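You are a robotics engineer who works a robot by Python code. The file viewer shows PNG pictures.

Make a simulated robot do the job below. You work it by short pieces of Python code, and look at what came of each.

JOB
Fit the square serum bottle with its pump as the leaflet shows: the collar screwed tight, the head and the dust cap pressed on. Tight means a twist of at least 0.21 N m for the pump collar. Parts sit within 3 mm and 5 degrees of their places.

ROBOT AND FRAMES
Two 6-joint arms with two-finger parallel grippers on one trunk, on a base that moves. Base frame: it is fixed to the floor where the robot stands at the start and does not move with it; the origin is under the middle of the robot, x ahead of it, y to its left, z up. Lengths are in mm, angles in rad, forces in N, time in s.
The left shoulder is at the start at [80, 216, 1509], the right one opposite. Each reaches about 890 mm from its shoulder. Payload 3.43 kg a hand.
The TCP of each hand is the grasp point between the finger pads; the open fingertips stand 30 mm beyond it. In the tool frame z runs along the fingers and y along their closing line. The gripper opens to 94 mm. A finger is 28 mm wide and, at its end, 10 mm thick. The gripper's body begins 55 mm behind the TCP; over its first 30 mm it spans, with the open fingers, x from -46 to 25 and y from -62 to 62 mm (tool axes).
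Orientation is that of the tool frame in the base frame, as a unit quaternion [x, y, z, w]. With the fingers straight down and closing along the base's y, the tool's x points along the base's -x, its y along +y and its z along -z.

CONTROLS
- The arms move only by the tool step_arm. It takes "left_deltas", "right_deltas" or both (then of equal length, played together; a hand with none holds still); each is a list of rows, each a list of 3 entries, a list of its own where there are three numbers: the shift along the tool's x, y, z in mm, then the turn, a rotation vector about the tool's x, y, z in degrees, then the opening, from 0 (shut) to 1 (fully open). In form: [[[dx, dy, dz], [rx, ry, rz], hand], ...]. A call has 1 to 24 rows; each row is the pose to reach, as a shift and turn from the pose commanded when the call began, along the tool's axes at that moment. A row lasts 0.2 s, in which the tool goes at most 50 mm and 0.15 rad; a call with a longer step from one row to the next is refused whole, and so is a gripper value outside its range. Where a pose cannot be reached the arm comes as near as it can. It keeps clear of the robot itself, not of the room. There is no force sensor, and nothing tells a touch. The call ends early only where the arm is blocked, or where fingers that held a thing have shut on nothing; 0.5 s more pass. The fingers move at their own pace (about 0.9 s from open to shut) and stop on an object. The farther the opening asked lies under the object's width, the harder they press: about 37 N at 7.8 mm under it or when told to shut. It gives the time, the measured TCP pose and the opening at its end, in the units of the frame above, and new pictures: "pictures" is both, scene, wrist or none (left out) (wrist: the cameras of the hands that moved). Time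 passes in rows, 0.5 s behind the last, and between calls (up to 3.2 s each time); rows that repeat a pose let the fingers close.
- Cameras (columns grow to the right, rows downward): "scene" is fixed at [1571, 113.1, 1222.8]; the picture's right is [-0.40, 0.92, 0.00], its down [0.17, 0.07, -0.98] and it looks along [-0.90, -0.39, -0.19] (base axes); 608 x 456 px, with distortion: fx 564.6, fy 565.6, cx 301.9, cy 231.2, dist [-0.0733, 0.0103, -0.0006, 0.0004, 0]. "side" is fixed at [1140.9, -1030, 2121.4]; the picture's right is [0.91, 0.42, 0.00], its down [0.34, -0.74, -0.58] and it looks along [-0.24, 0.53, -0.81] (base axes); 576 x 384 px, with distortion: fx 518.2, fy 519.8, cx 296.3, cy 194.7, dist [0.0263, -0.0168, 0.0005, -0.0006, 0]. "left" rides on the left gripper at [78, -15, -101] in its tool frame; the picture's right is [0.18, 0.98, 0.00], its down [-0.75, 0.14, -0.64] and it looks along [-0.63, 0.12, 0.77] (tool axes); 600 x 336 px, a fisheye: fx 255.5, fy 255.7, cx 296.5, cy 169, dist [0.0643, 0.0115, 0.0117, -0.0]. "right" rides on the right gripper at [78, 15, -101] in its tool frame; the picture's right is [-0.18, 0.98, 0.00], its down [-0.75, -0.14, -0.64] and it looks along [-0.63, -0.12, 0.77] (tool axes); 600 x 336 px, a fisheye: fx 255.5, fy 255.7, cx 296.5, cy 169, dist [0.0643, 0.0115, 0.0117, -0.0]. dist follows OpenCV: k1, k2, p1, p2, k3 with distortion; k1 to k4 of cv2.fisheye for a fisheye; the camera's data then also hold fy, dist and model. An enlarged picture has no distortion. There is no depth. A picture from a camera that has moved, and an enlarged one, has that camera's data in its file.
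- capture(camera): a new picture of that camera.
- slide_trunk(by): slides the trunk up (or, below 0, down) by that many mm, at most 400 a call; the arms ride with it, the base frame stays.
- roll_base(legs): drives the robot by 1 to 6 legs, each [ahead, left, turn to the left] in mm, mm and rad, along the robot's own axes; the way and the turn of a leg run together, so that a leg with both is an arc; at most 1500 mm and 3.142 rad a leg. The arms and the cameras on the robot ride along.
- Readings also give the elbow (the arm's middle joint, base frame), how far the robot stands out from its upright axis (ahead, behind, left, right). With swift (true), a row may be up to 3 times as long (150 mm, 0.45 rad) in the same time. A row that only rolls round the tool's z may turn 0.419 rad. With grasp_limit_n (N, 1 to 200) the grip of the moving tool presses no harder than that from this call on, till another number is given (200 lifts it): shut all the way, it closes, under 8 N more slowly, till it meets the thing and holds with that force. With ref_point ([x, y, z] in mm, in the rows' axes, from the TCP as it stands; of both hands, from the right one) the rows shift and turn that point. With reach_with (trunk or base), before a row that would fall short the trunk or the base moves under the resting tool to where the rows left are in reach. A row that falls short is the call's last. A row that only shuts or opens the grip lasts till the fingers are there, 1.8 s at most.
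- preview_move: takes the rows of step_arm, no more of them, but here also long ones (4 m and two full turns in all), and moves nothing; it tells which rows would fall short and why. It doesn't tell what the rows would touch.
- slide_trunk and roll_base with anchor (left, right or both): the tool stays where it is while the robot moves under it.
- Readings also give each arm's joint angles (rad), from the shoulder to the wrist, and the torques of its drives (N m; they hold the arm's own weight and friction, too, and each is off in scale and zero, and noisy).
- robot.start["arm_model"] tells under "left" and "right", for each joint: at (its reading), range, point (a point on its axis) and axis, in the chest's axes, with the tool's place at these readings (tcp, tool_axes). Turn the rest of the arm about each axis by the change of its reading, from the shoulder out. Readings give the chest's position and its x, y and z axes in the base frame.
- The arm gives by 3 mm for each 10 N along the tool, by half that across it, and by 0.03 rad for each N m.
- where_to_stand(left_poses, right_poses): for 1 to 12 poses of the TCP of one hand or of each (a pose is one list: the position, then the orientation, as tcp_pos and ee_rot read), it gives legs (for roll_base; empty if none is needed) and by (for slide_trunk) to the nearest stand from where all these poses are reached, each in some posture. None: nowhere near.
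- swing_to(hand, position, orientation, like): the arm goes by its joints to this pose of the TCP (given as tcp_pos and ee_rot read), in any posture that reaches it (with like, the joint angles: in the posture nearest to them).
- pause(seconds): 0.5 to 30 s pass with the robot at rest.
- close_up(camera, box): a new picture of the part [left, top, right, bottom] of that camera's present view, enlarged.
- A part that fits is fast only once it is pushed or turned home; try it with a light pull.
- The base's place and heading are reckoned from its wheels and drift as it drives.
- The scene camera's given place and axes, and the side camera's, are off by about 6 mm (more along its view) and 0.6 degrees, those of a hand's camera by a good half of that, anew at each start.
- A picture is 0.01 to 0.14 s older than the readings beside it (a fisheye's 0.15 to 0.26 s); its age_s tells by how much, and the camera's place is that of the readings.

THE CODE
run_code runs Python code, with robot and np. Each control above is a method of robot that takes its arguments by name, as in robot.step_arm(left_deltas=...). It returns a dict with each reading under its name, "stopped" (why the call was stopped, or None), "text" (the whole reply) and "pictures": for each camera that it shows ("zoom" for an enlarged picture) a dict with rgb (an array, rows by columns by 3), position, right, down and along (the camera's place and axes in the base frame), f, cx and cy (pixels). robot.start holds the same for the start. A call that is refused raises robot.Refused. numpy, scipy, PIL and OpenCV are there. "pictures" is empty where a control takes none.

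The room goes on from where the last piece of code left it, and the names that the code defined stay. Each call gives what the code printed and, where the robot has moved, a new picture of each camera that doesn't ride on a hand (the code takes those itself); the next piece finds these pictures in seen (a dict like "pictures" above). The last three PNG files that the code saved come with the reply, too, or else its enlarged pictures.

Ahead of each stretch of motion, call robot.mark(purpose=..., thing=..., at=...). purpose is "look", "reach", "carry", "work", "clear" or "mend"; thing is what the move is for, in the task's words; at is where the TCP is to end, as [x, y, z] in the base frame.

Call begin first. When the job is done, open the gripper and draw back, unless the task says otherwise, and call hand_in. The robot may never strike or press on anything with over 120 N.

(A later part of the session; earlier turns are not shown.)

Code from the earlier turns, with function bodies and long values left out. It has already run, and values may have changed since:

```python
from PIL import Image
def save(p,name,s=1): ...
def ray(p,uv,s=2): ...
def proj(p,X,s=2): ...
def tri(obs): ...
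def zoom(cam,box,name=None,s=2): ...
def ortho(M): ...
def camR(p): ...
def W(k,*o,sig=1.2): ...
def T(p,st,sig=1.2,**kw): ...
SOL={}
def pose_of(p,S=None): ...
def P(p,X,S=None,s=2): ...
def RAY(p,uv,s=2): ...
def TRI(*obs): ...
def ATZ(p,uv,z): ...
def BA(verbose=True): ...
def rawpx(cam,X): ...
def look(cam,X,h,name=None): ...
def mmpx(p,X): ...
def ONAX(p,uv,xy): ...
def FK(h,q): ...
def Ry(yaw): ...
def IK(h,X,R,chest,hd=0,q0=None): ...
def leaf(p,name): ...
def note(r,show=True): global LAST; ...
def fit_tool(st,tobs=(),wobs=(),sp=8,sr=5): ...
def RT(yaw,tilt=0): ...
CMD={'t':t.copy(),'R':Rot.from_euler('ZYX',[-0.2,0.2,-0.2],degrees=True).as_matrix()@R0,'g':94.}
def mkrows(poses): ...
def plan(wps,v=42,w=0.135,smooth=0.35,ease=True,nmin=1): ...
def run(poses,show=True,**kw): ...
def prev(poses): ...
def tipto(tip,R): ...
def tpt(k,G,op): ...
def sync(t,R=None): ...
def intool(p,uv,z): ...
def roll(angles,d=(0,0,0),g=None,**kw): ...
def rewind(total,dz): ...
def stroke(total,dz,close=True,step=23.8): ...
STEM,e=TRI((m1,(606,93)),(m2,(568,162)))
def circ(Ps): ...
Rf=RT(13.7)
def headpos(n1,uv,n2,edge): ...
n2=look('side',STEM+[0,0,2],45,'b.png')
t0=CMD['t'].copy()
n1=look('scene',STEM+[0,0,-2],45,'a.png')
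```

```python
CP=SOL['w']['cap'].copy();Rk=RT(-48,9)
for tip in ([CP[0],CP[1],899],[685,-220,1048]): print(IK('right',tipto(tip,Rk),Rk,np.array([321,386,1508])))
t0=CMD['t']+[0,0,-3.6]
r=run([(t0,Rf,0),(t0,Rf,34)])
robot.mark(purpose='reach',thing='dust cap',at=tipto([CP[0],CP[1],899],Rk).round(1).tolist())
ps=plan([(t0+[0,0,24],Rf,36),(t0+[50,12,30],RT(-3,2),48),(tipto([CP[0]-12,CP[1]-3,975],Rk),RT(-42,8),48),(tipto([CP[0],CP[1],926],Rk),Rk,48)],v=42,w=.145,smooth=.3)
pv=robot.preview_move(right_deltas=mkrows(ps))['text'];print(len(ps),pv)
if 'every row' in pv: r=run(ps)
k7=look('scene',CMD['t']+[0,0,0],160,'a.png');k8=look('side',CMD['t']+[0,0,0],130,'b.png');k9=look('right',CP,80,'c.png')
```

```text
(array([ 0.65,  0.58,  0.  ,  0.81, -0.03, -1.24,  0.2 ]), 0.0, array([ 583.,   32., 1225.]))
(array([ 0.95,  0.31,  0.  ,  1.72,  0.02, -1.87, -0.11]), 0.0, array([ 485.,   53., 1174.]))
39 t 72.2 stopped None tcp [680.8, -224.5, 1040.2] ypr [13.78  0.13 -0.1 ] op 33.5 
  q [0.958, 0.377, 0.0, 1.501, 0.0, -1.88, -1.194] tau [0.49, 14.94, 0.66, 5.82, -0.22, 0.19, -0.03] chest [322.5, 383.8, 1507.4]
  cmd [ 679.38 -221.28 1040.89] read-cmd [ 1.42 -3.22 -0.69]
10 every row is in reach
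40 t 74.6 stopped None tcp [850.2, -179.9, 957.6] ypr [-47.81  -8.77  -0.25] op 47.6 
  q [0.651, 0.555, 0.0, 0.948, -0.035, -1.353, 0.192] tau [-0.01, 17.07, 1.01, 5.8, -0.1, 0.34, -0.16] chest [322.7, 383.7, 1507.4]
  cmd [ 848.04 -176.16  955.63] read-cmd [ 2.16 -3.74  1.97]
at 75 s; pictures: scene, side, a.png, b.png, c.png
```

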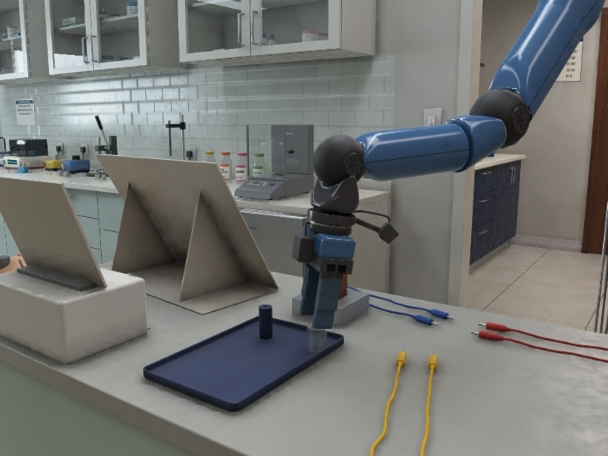

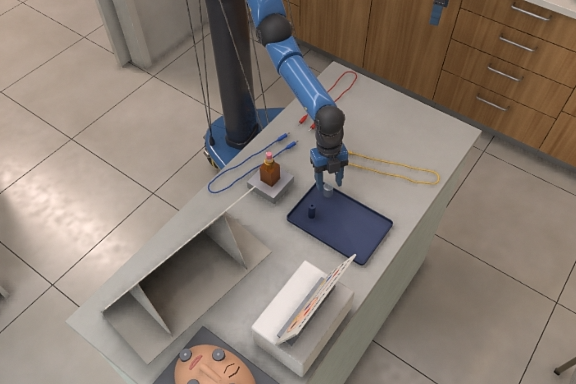

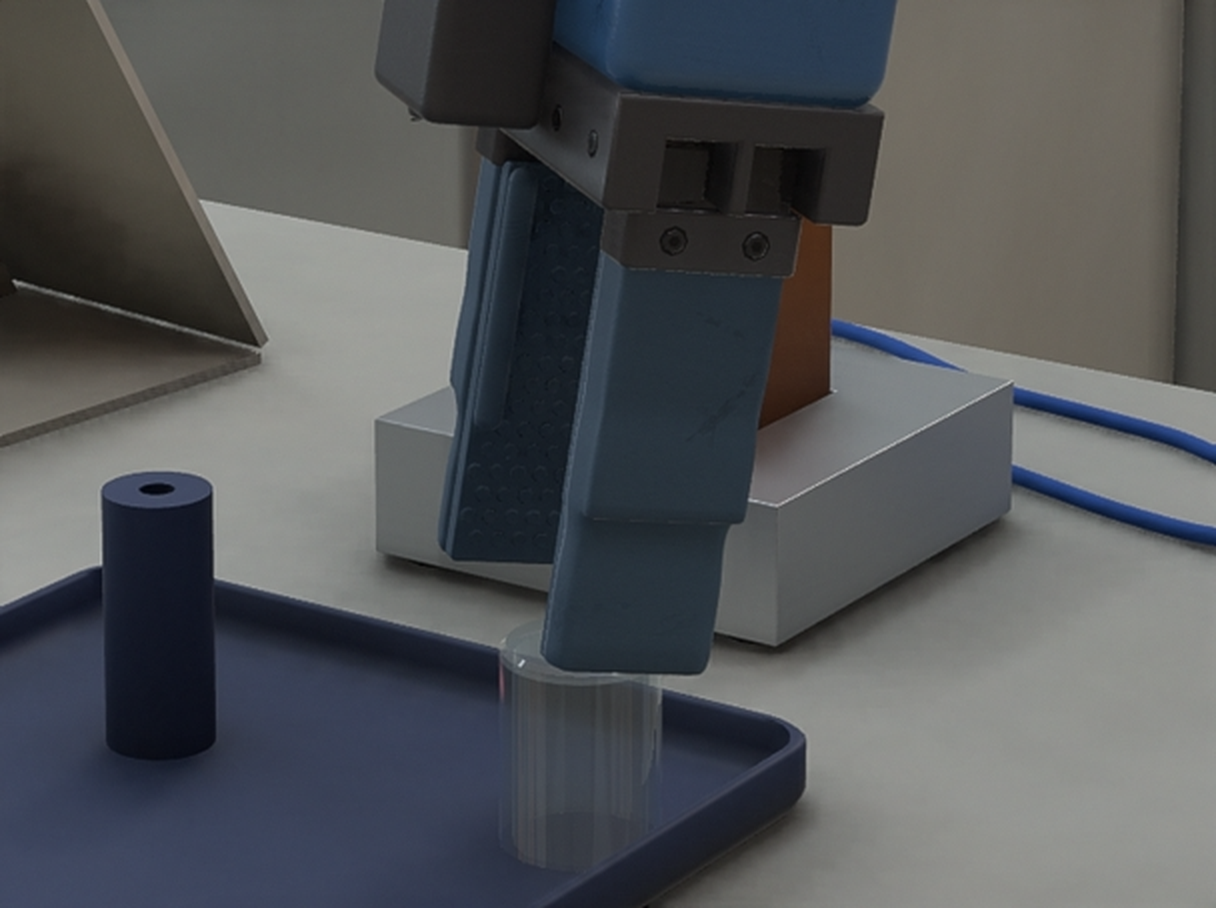

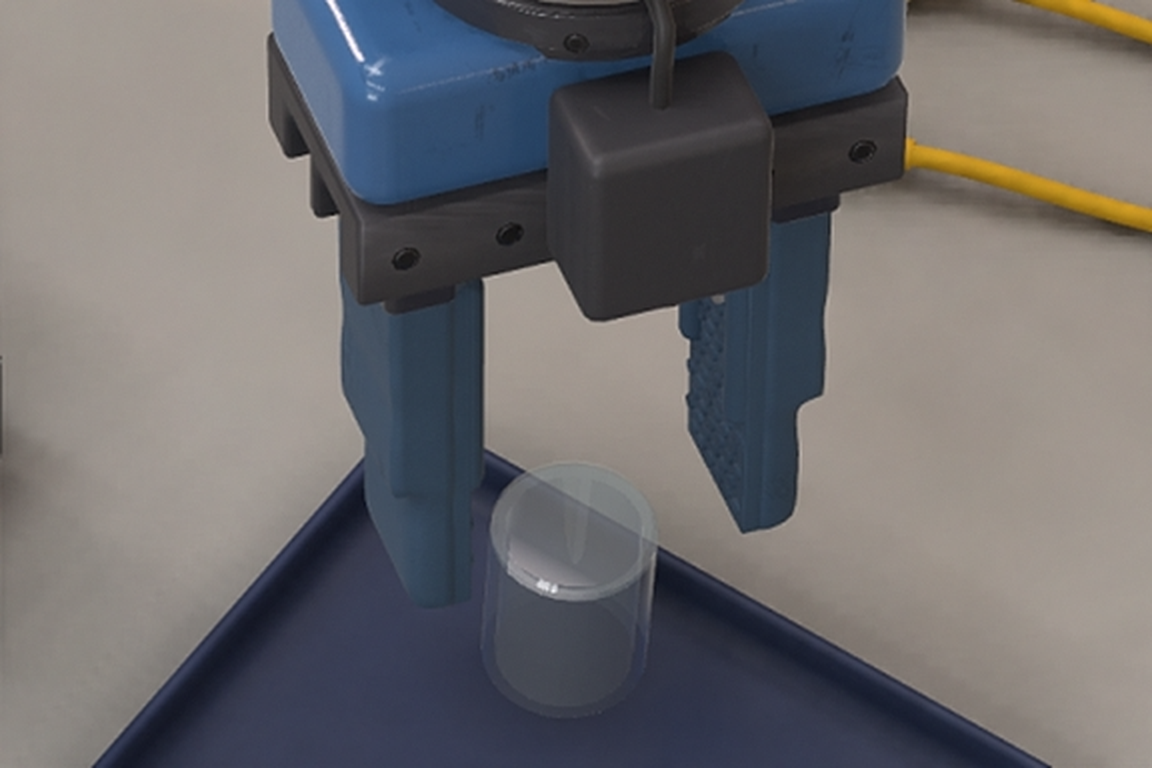

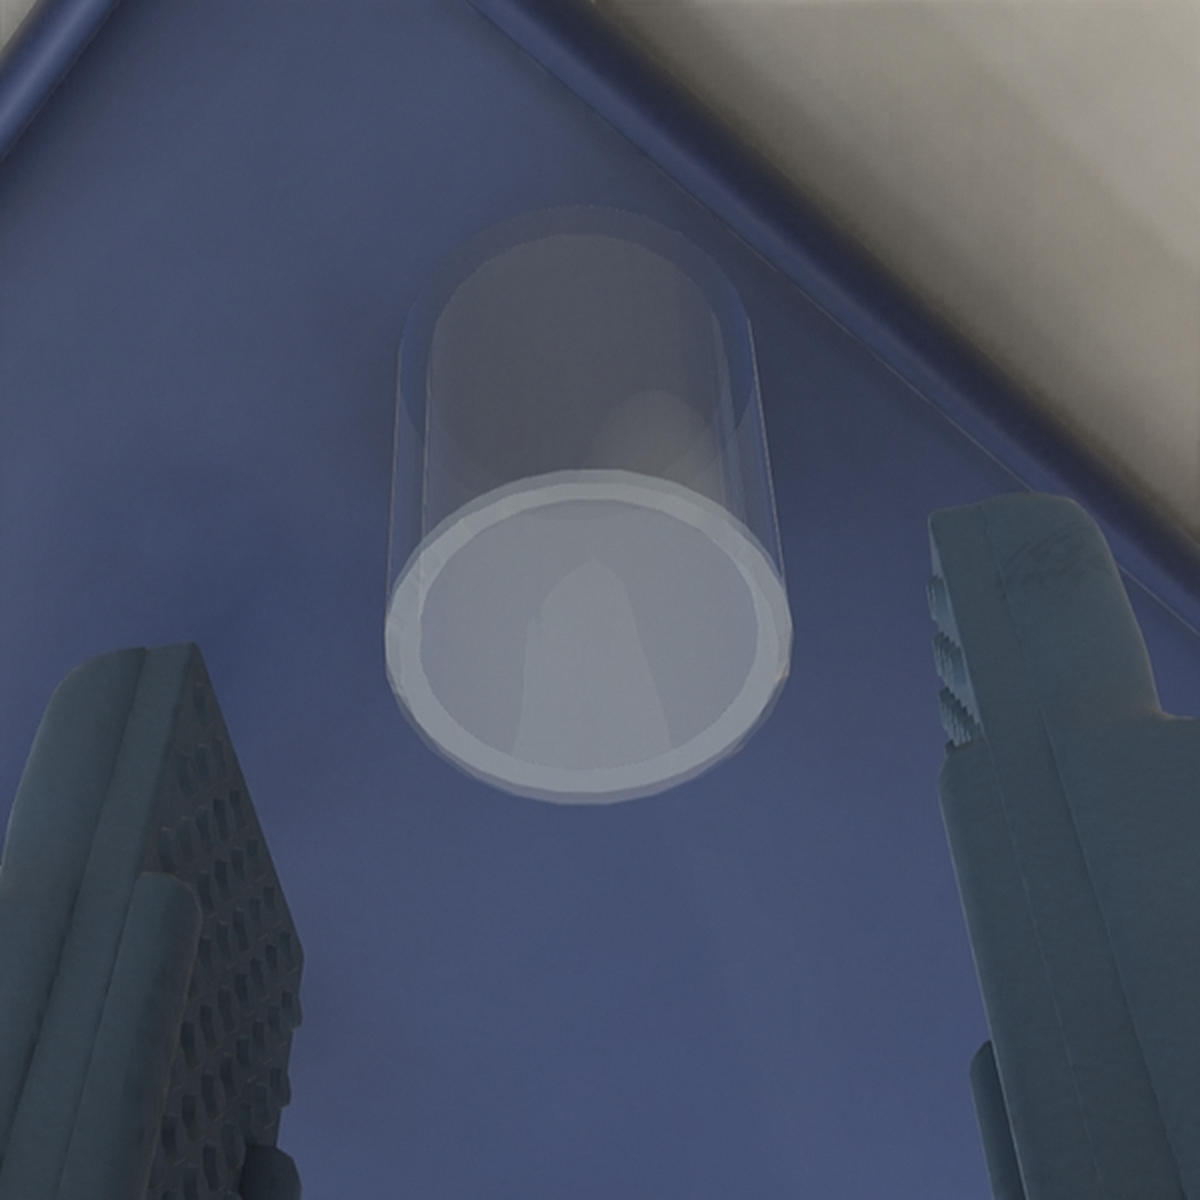

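```python
TO=[(k7,dict(smp=(674,241),spp=(756,245),bmp=(593,143),amp=(557,118),rpp=(867,225))),(k8,dict(bmm=(405,258),amm=(509,233),bmp=(862,151),rmm=(362,306),rmp=(905,176)))]
t,R=fit_tool('R40',TO);print('tip',t+30*R[:,2],CP,TRI((k7,(580,651)),(k8,(573,529))))
n2=look('side',STEM+[0,0,-18],65,'a.png');print(rawpx('right',STEM))
m3=look('right',STEM+[0,0,-15],110,'c.png')
```

```text
true [ 850.28 -177.66  957.4 ] ypr [-48.09  -8.7   -0.22] off [ 0.08  2.24 -0.2   1.39  0.37 -4.74] res [ 0.3 -0.1  0.3  0.7 -0.5  0.1 -0.2 -0.4 -0.5 -0.   1.1 -0.   0.8  0.1
  0.1 -1.3 -0.7  0.3 -1.4  0.3]
tip [ 853.227 -181.111  927.741] [ 851.181 -179.647  920.042] (array([ 851.46, -179.26,  919.33]), [0.13, 0.13])
(array([-68.936, 204.843]), np.float64(1.494750458116227))
at 75 s; pictures: a.png, c.png
```

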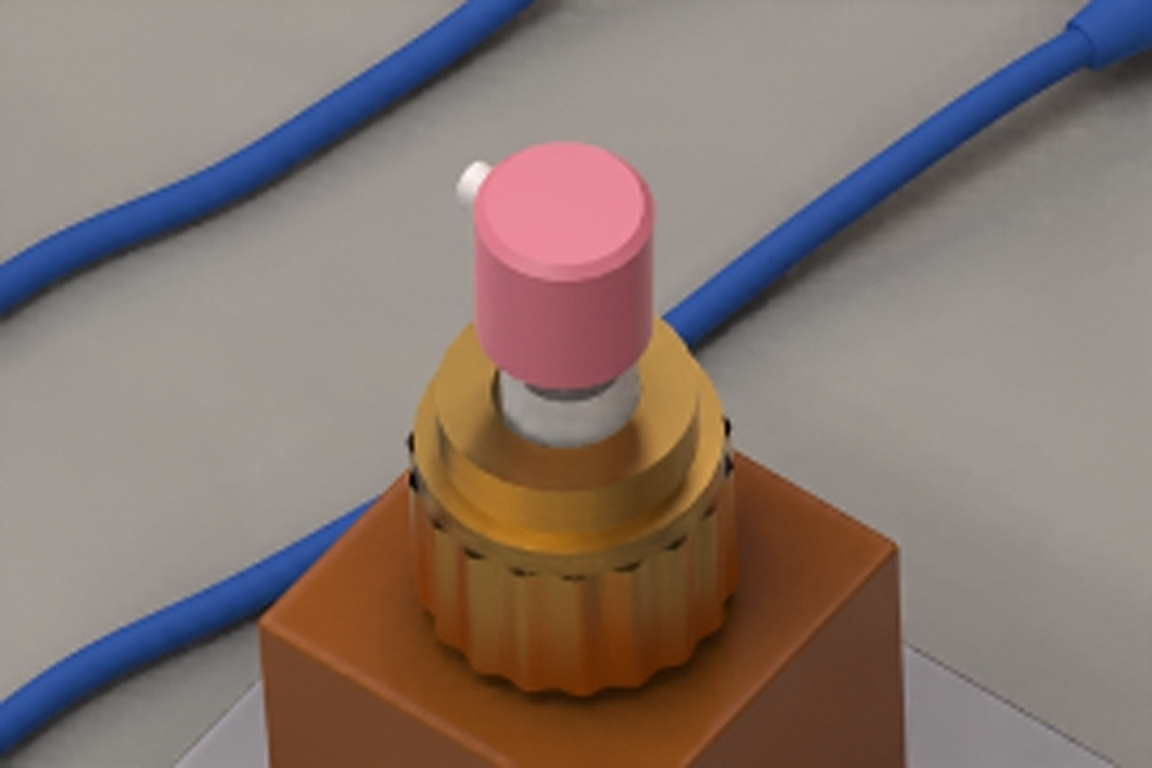

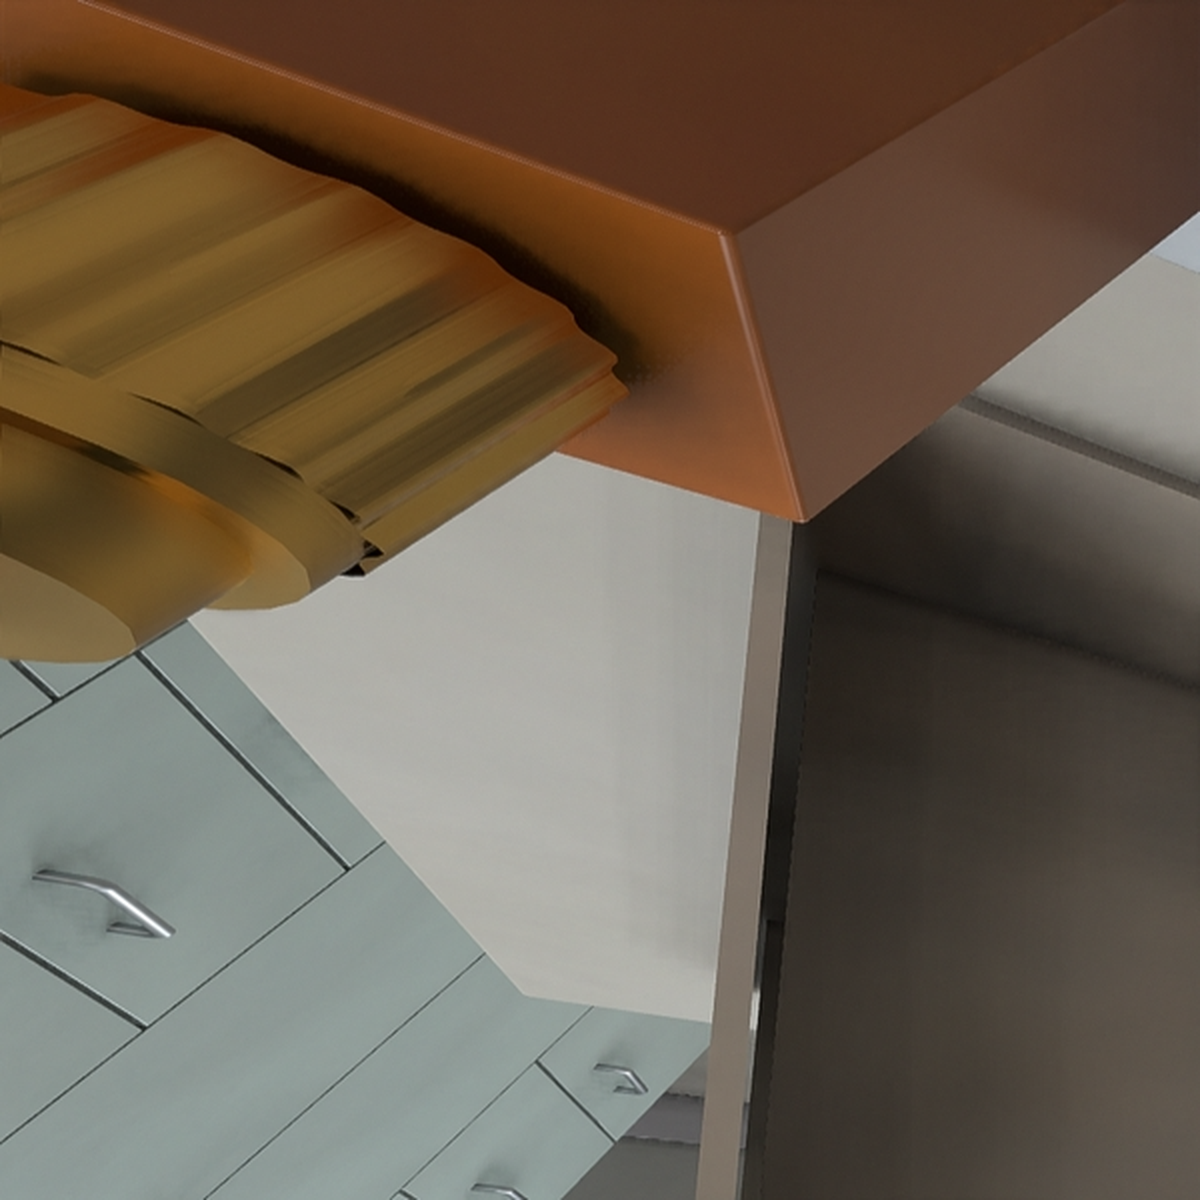

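```python
from PIL import ImageDraw
HT=ATZ(n2,(564,204),1025.6);print(HT)
a=ATZ(n2,(259,624),972.2);b=ATZ(n2,(897,543),972.2);print('bottle label az',np.degrees(np.arctan2(*(a-b)[1::-1]))%360-45,(a+b)/2)
def overlay(p,HT,azs,box,name,k=5):
    im=Image.fromarray(p['rgb']).resize((p['rgb'].shape[1]*2,p['rgb'].shape[0]*2),Image.LANCZOS).crop(box);im=im.resize((im.width*k,im.height*k),Image.BICUBIC);dr=ImageDraw.Draw(im)
    th=np.linspace(0,2*np.pi,40)
    def line(X,c): dr.line([tuple(v) for v in (P(p,X)+.5-box[:2])*k],fill=c,width=1)
    line(HT+7.07*np.c_[np.cos(th),np.sin(th),0*th],'blue')
    for az,c in zip(azs,('red','lime','blue')):
        u=np.array([np.cos(np.radians(az)),np.sin(np.radians(az)),0]);v=np.cross([0,0,1],u)
        line(HT+[0,0,-4.3]+10.6*u+2.15*(np.outer(np.cos(th),v)+np.outer(np.sin(th),[0,0,1])),c)
    im.save(name)
overlay(n2,HT,(162.6,167.6,172.6),(440,125,670,290),'a.png')
```

```text
[ 685.08 -220.38 1025.6 ]
bottle label az 169.19238720914652 [ 684.345 -220.585  972.2  ]
at 75 s; pictures: a.png
```

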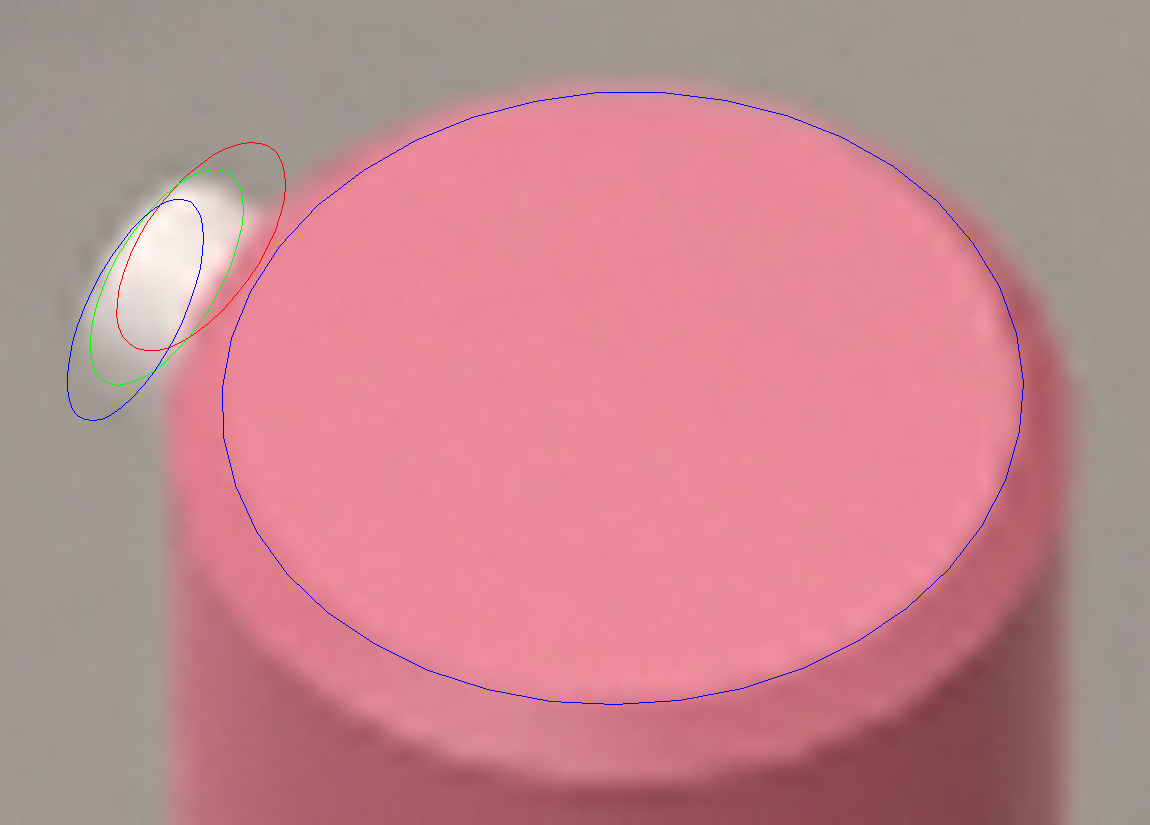

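```python
CP=np.array([851.35,-179.4,920.0])
sync(t+[-0.5,0.3,-0.7])
r=run(plan([(tipto([CP[0],CP[1],898.5],Rk)-1.5*Rk[:,0],Rk,38)],v=16,nmin=3))
k7=look('scene',CMD['t']+[0,0,10],160,'a.png');k8=look('side',CMD['t']+[0,0,5],130,'b.png')
```

```text
41 t 75.6 stopped None tcp [848.7, -180.0, 927.0] ypr [-47.93  -9.08  -0.1 ] op 37.6 
  q [0.656, 0.576, 0.0, 0.81, -0.033, -1.232, 0.194] tau [0.46, 17.21, 0.88, 6.45, -0.27, 0.19, -0.08] chest [322.5, 383.9, 1507.4]
  cmd [ 849.2  -177.01  928.37] read-cmd [-0.5  -2.99 -1.37]
at 76 s; pictures: scene, side, a.png, b.png
```

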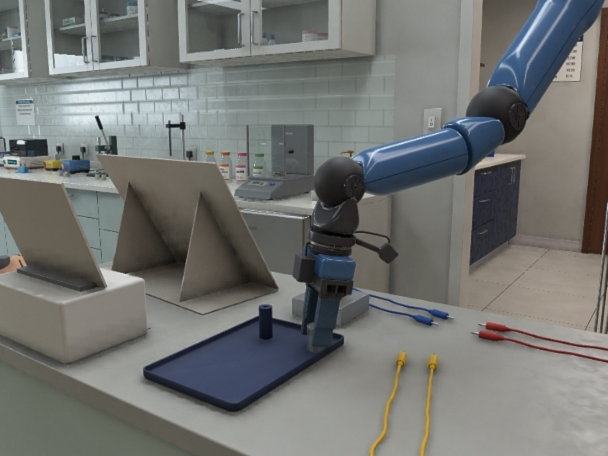

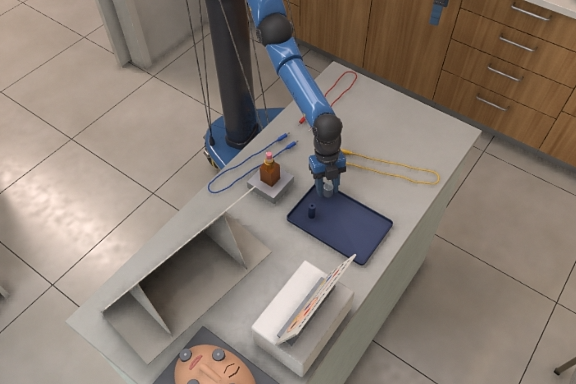

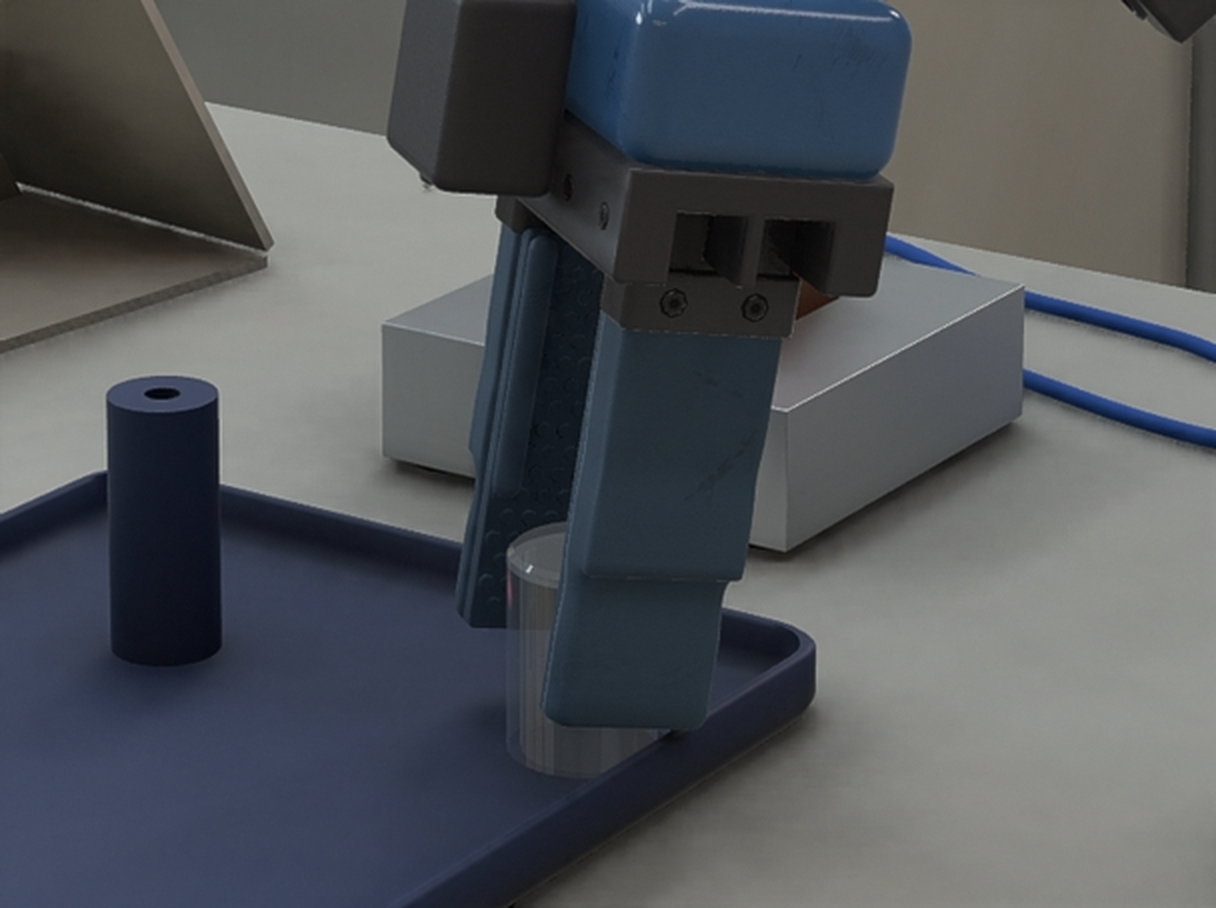

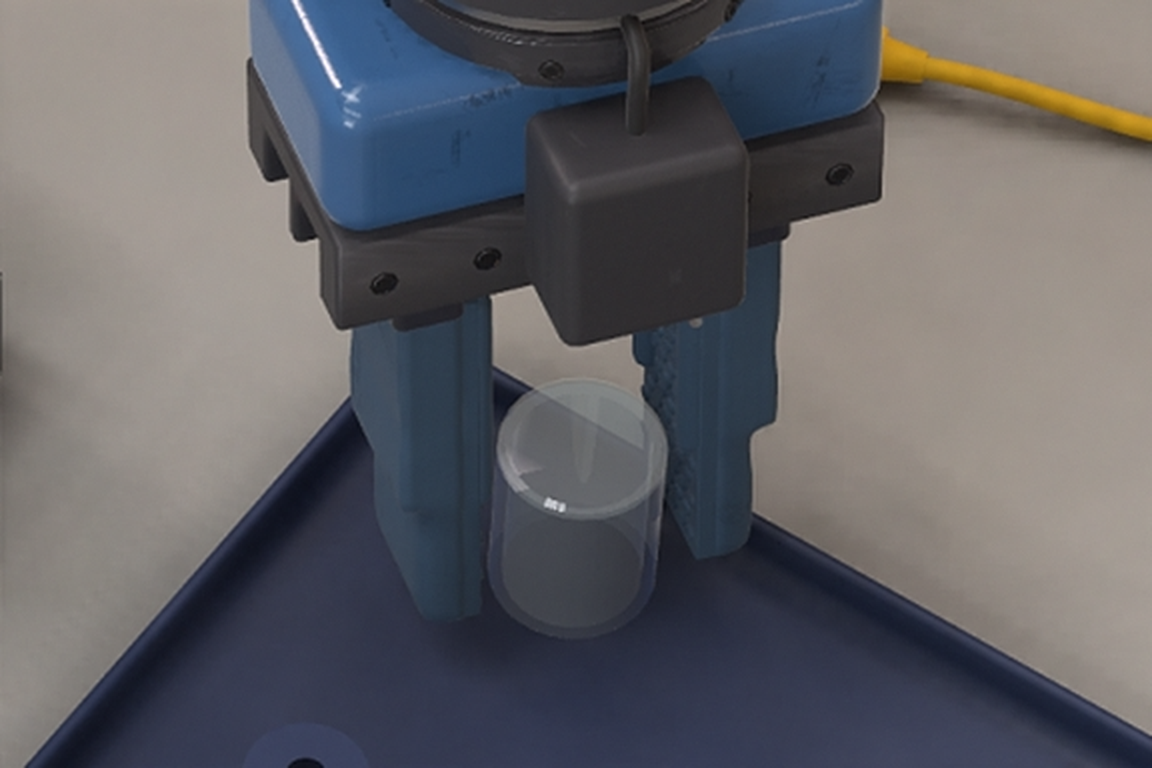

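```python
TO=[(k7,dict(smp=(674,303),spp=(755,307),bmp=(604,215),amp=(568,186),rpp=(876,297))),(k8,dict(bmm=(384,283),amm=(487,258),bmp=(839,174),rmm=(341,331),rmp=(881,198)))]
t,R=fit_tool('R41',TO);cin=R.T@(CP+[0,0,-11]-t);print(cin)
sync(t)
tg=t+Rk[:,1]*cin[1]+[0,0,0.7]
r=run([(tg,Rk,35),(tg,Rk,0)],grasp_limit_n=32)
assert 25<r['right_opening']<31
AX=np.array([684.8,-220.4])
d=np.r_[AX-CP[:2],1029.8-883.4]
robot.mark(purpose='carry',thing='dust cap',at=(tg+d+[0,0,-36]).round(1).tolist())
ps=plan([(tg+[0,0,45],Rk,0),(tg+d*[.55,.55,1]+[0,0,6],Rk,0),(tg+d*[.95,.95,1]+[0,0,3],Rk,0),(tg+d,Rk,0)],v=38,smooth=.4)
ps=ps[:-1]+[(tg+d*[.985,.985,1]+[0,0,1],Rk,0),ps[-1]]
pv=robot.preview_move(right_deltas=mkrows(ps))['text'];print(len(ps),pv,[(p[0]-tg-d).round(0).tolist() for p in ps])
if 'every row' in pv: r=run(ps)
m1=look('scene',STEM+[0,0,10],80,'a.png');m2=look('side',STEM+[0,0,10],80,'b.png');m3=look('right',STEM+[0,0,5],80,'c.png')
```

```text
true [ 847.36 -178.7   927.19] ypr [-48.07  -9.2   -0.15] off [-1.34  1.3   0.19 -1.99 -0.82 -2.53] res [ 0.3 -0.3  0.3  0.3  0.1 -0.2  0.4 -0.1 -0.1 -0.5  0.6  0.1  0.7  0.1
  0.2 -0.7 -0.9  0.3 -0.5  1.3]
[-0.238  2.55  18.459]
42 t 76.4 stopped None tcp [851.0, -178.6, 927.2] ypr [-47.92  -9.13  -0.21] op 27.9 
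  q [0.649, 0.576, 0.0, 0.815, -0.035, -1.236, 0.199] tau [0.36, 17.35, 0.9, 5.18, -0.22, 0.27, -0.04] chest [322.3, 384.1, 1507.5]
  cmd [ 849.25 -177.    927.89] read-cmd [ 1.75 -1.6  -0.69]
10 every row is in reach [[166.0, 41.0, -127.0], [159.0, 39.0, -96.0], [139.0, 34.0, -69.0], [117.0, 29.0, -43.0], [95.0, 23.0, -17.0], [70.0, 17.0, 2.0], [38.0, 9.0, 4.0], [13.0, 3.0, 2.0], [2.0, 1.0, 1.0], [-0.0, -0.0, 0.0]]
43 t 78.7 stopped None tcp [687.6, -220.7, 1074.0] ypr [-47.92  -9.03  -0.26] op 27.8 
  q [0.949, 0.309, 0.0, 1.705, 0.016, -1.857, -0.105] tau [0.06, 13.18, 0.91, 6.36, -0.29, 0.26, -0.06] chest [322.7, 383.9, 1507.4]
  cmd [ 682.7  -218.   1074.29] read-cmd [ 4.9  -2.7  -0.29]
at 79 s; pictures: scene, side, a.png, b.png, c.png
```

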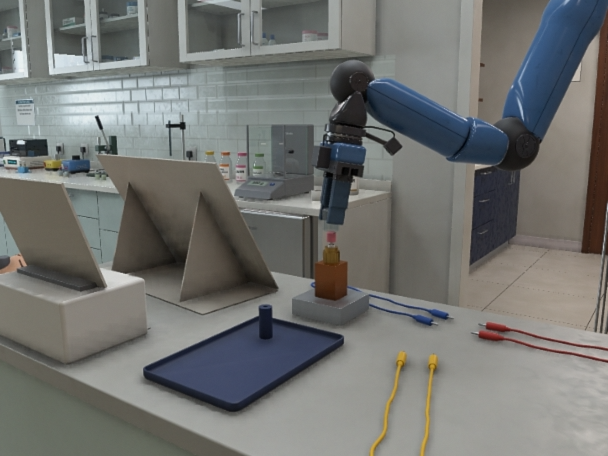

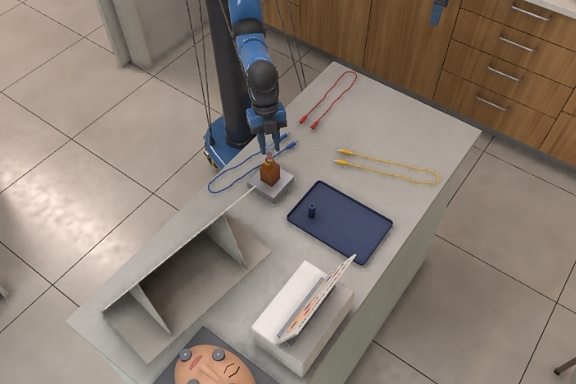

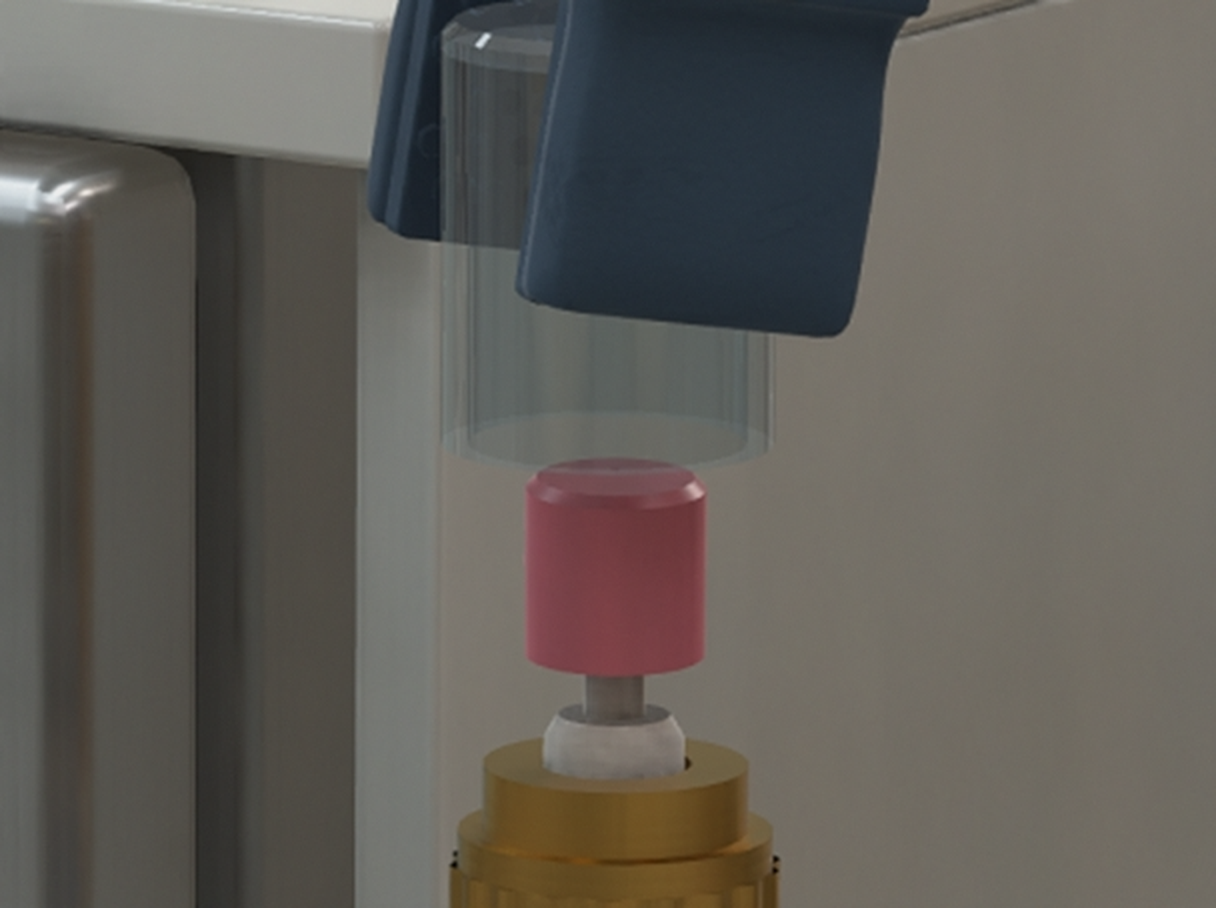

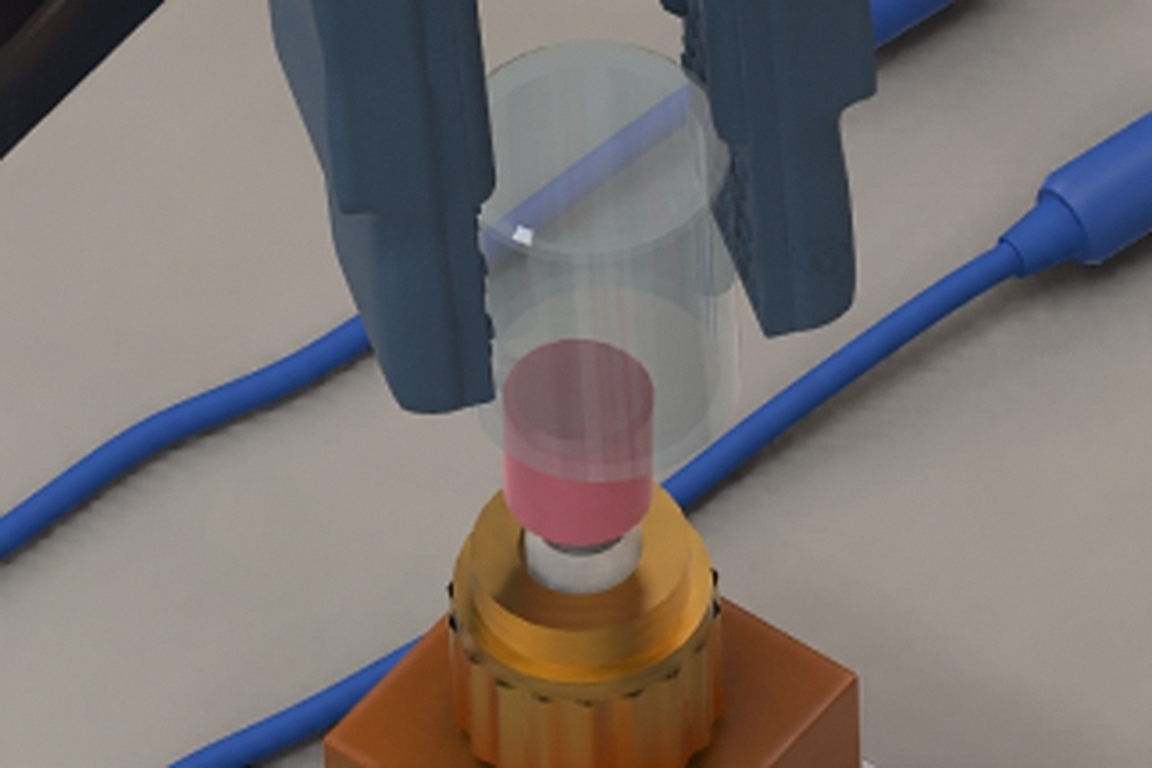

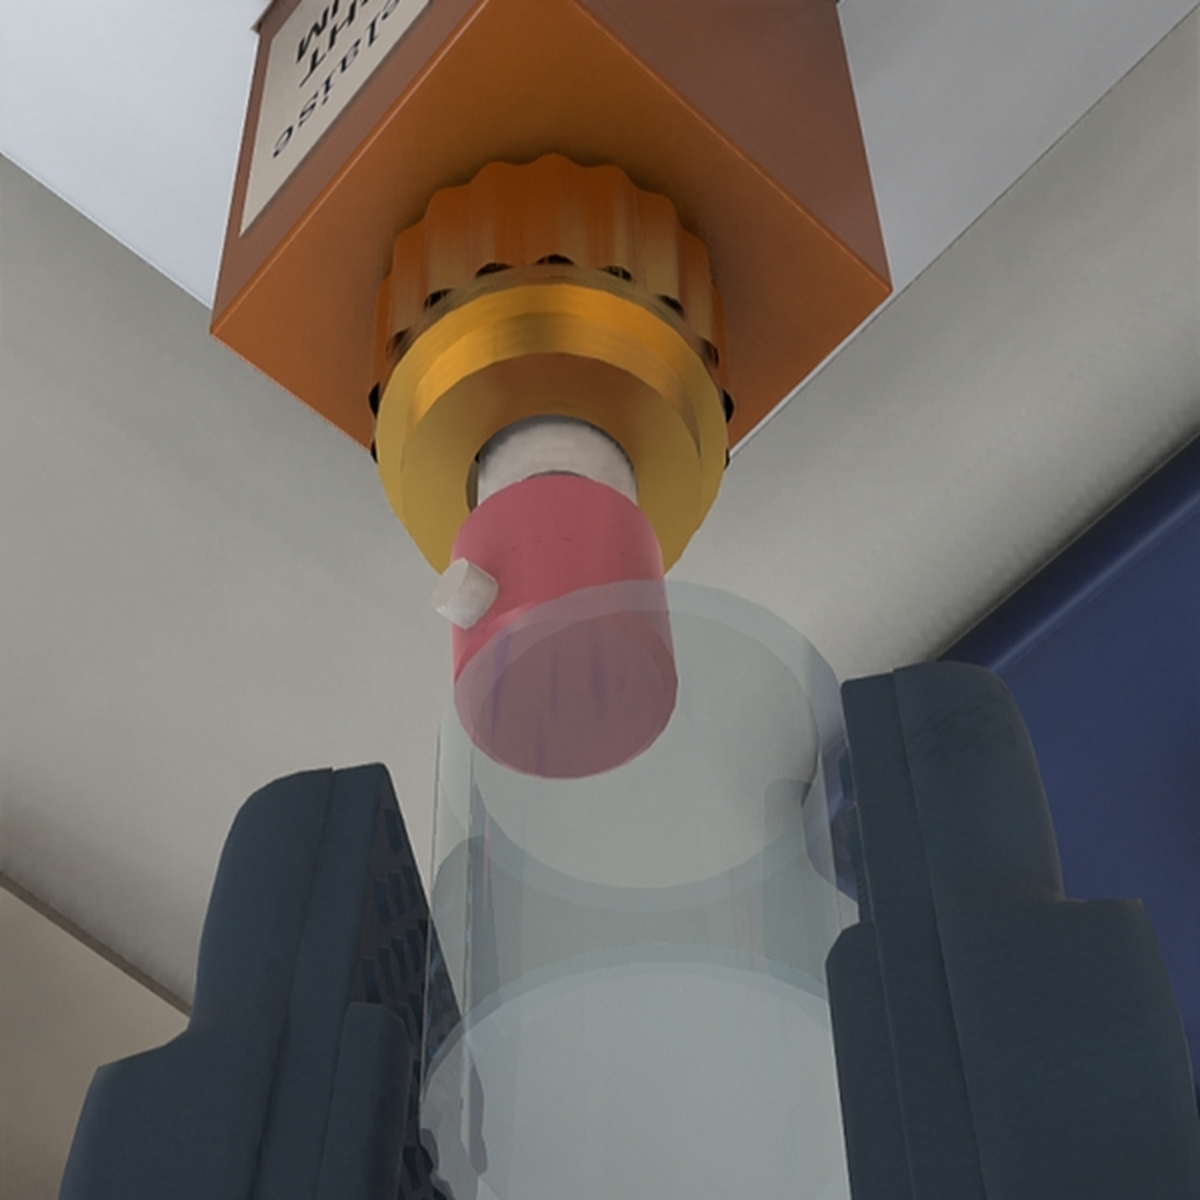

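```python
cb,e=TRI((m1,(608,441)),(m2,(610,374)));ca,e2=TRI((m1,(616,763)),(m2,(581,545)));print(cb,e,ca,e2,TRI((m1,(616,476)),(m2,(578,390))))
t0=CMD['t']+[-1.5,-0.2,0]
r=run([(t0+[0,0,-zz],Rk,0) for zz in (1,2.8)])
m1=look('scene',STEM+[0,0,10],80,'a.png');m2=look('side',STEM+[0,0,10],80,'b.png');m3=look('right',STEM+[0,0,5],80,'c.png')
```

```text
[ 688.61 -219.83 1029.63] [0.2, 0.2] [ 684.22 -220.43  999.72] [0.11, 0.11] (array([ 684.98, -220.4 , 1025.79]), [0.17, 0.17])
44 t 79.4 stopped None tcp [685.8, -218.6, 1071.2] ypr [-47.92  -9.13  -0.21] op 27.8 
  q [0.951, 0.302, 0.0, 1.707, 0.014, -1.852, -0.106] tau [0.79, 13.63, 0.81, 5.68, -0.11, 0.32, -0.13] chest [322.4, 384.0, 1507.4]
  cmd [ 681.2  -218.2  1071.49] read-cmd [ 4.6  -0.4  -0.29]
at 79 s; pictures: scene, side, a.png, b.png, c.png
```

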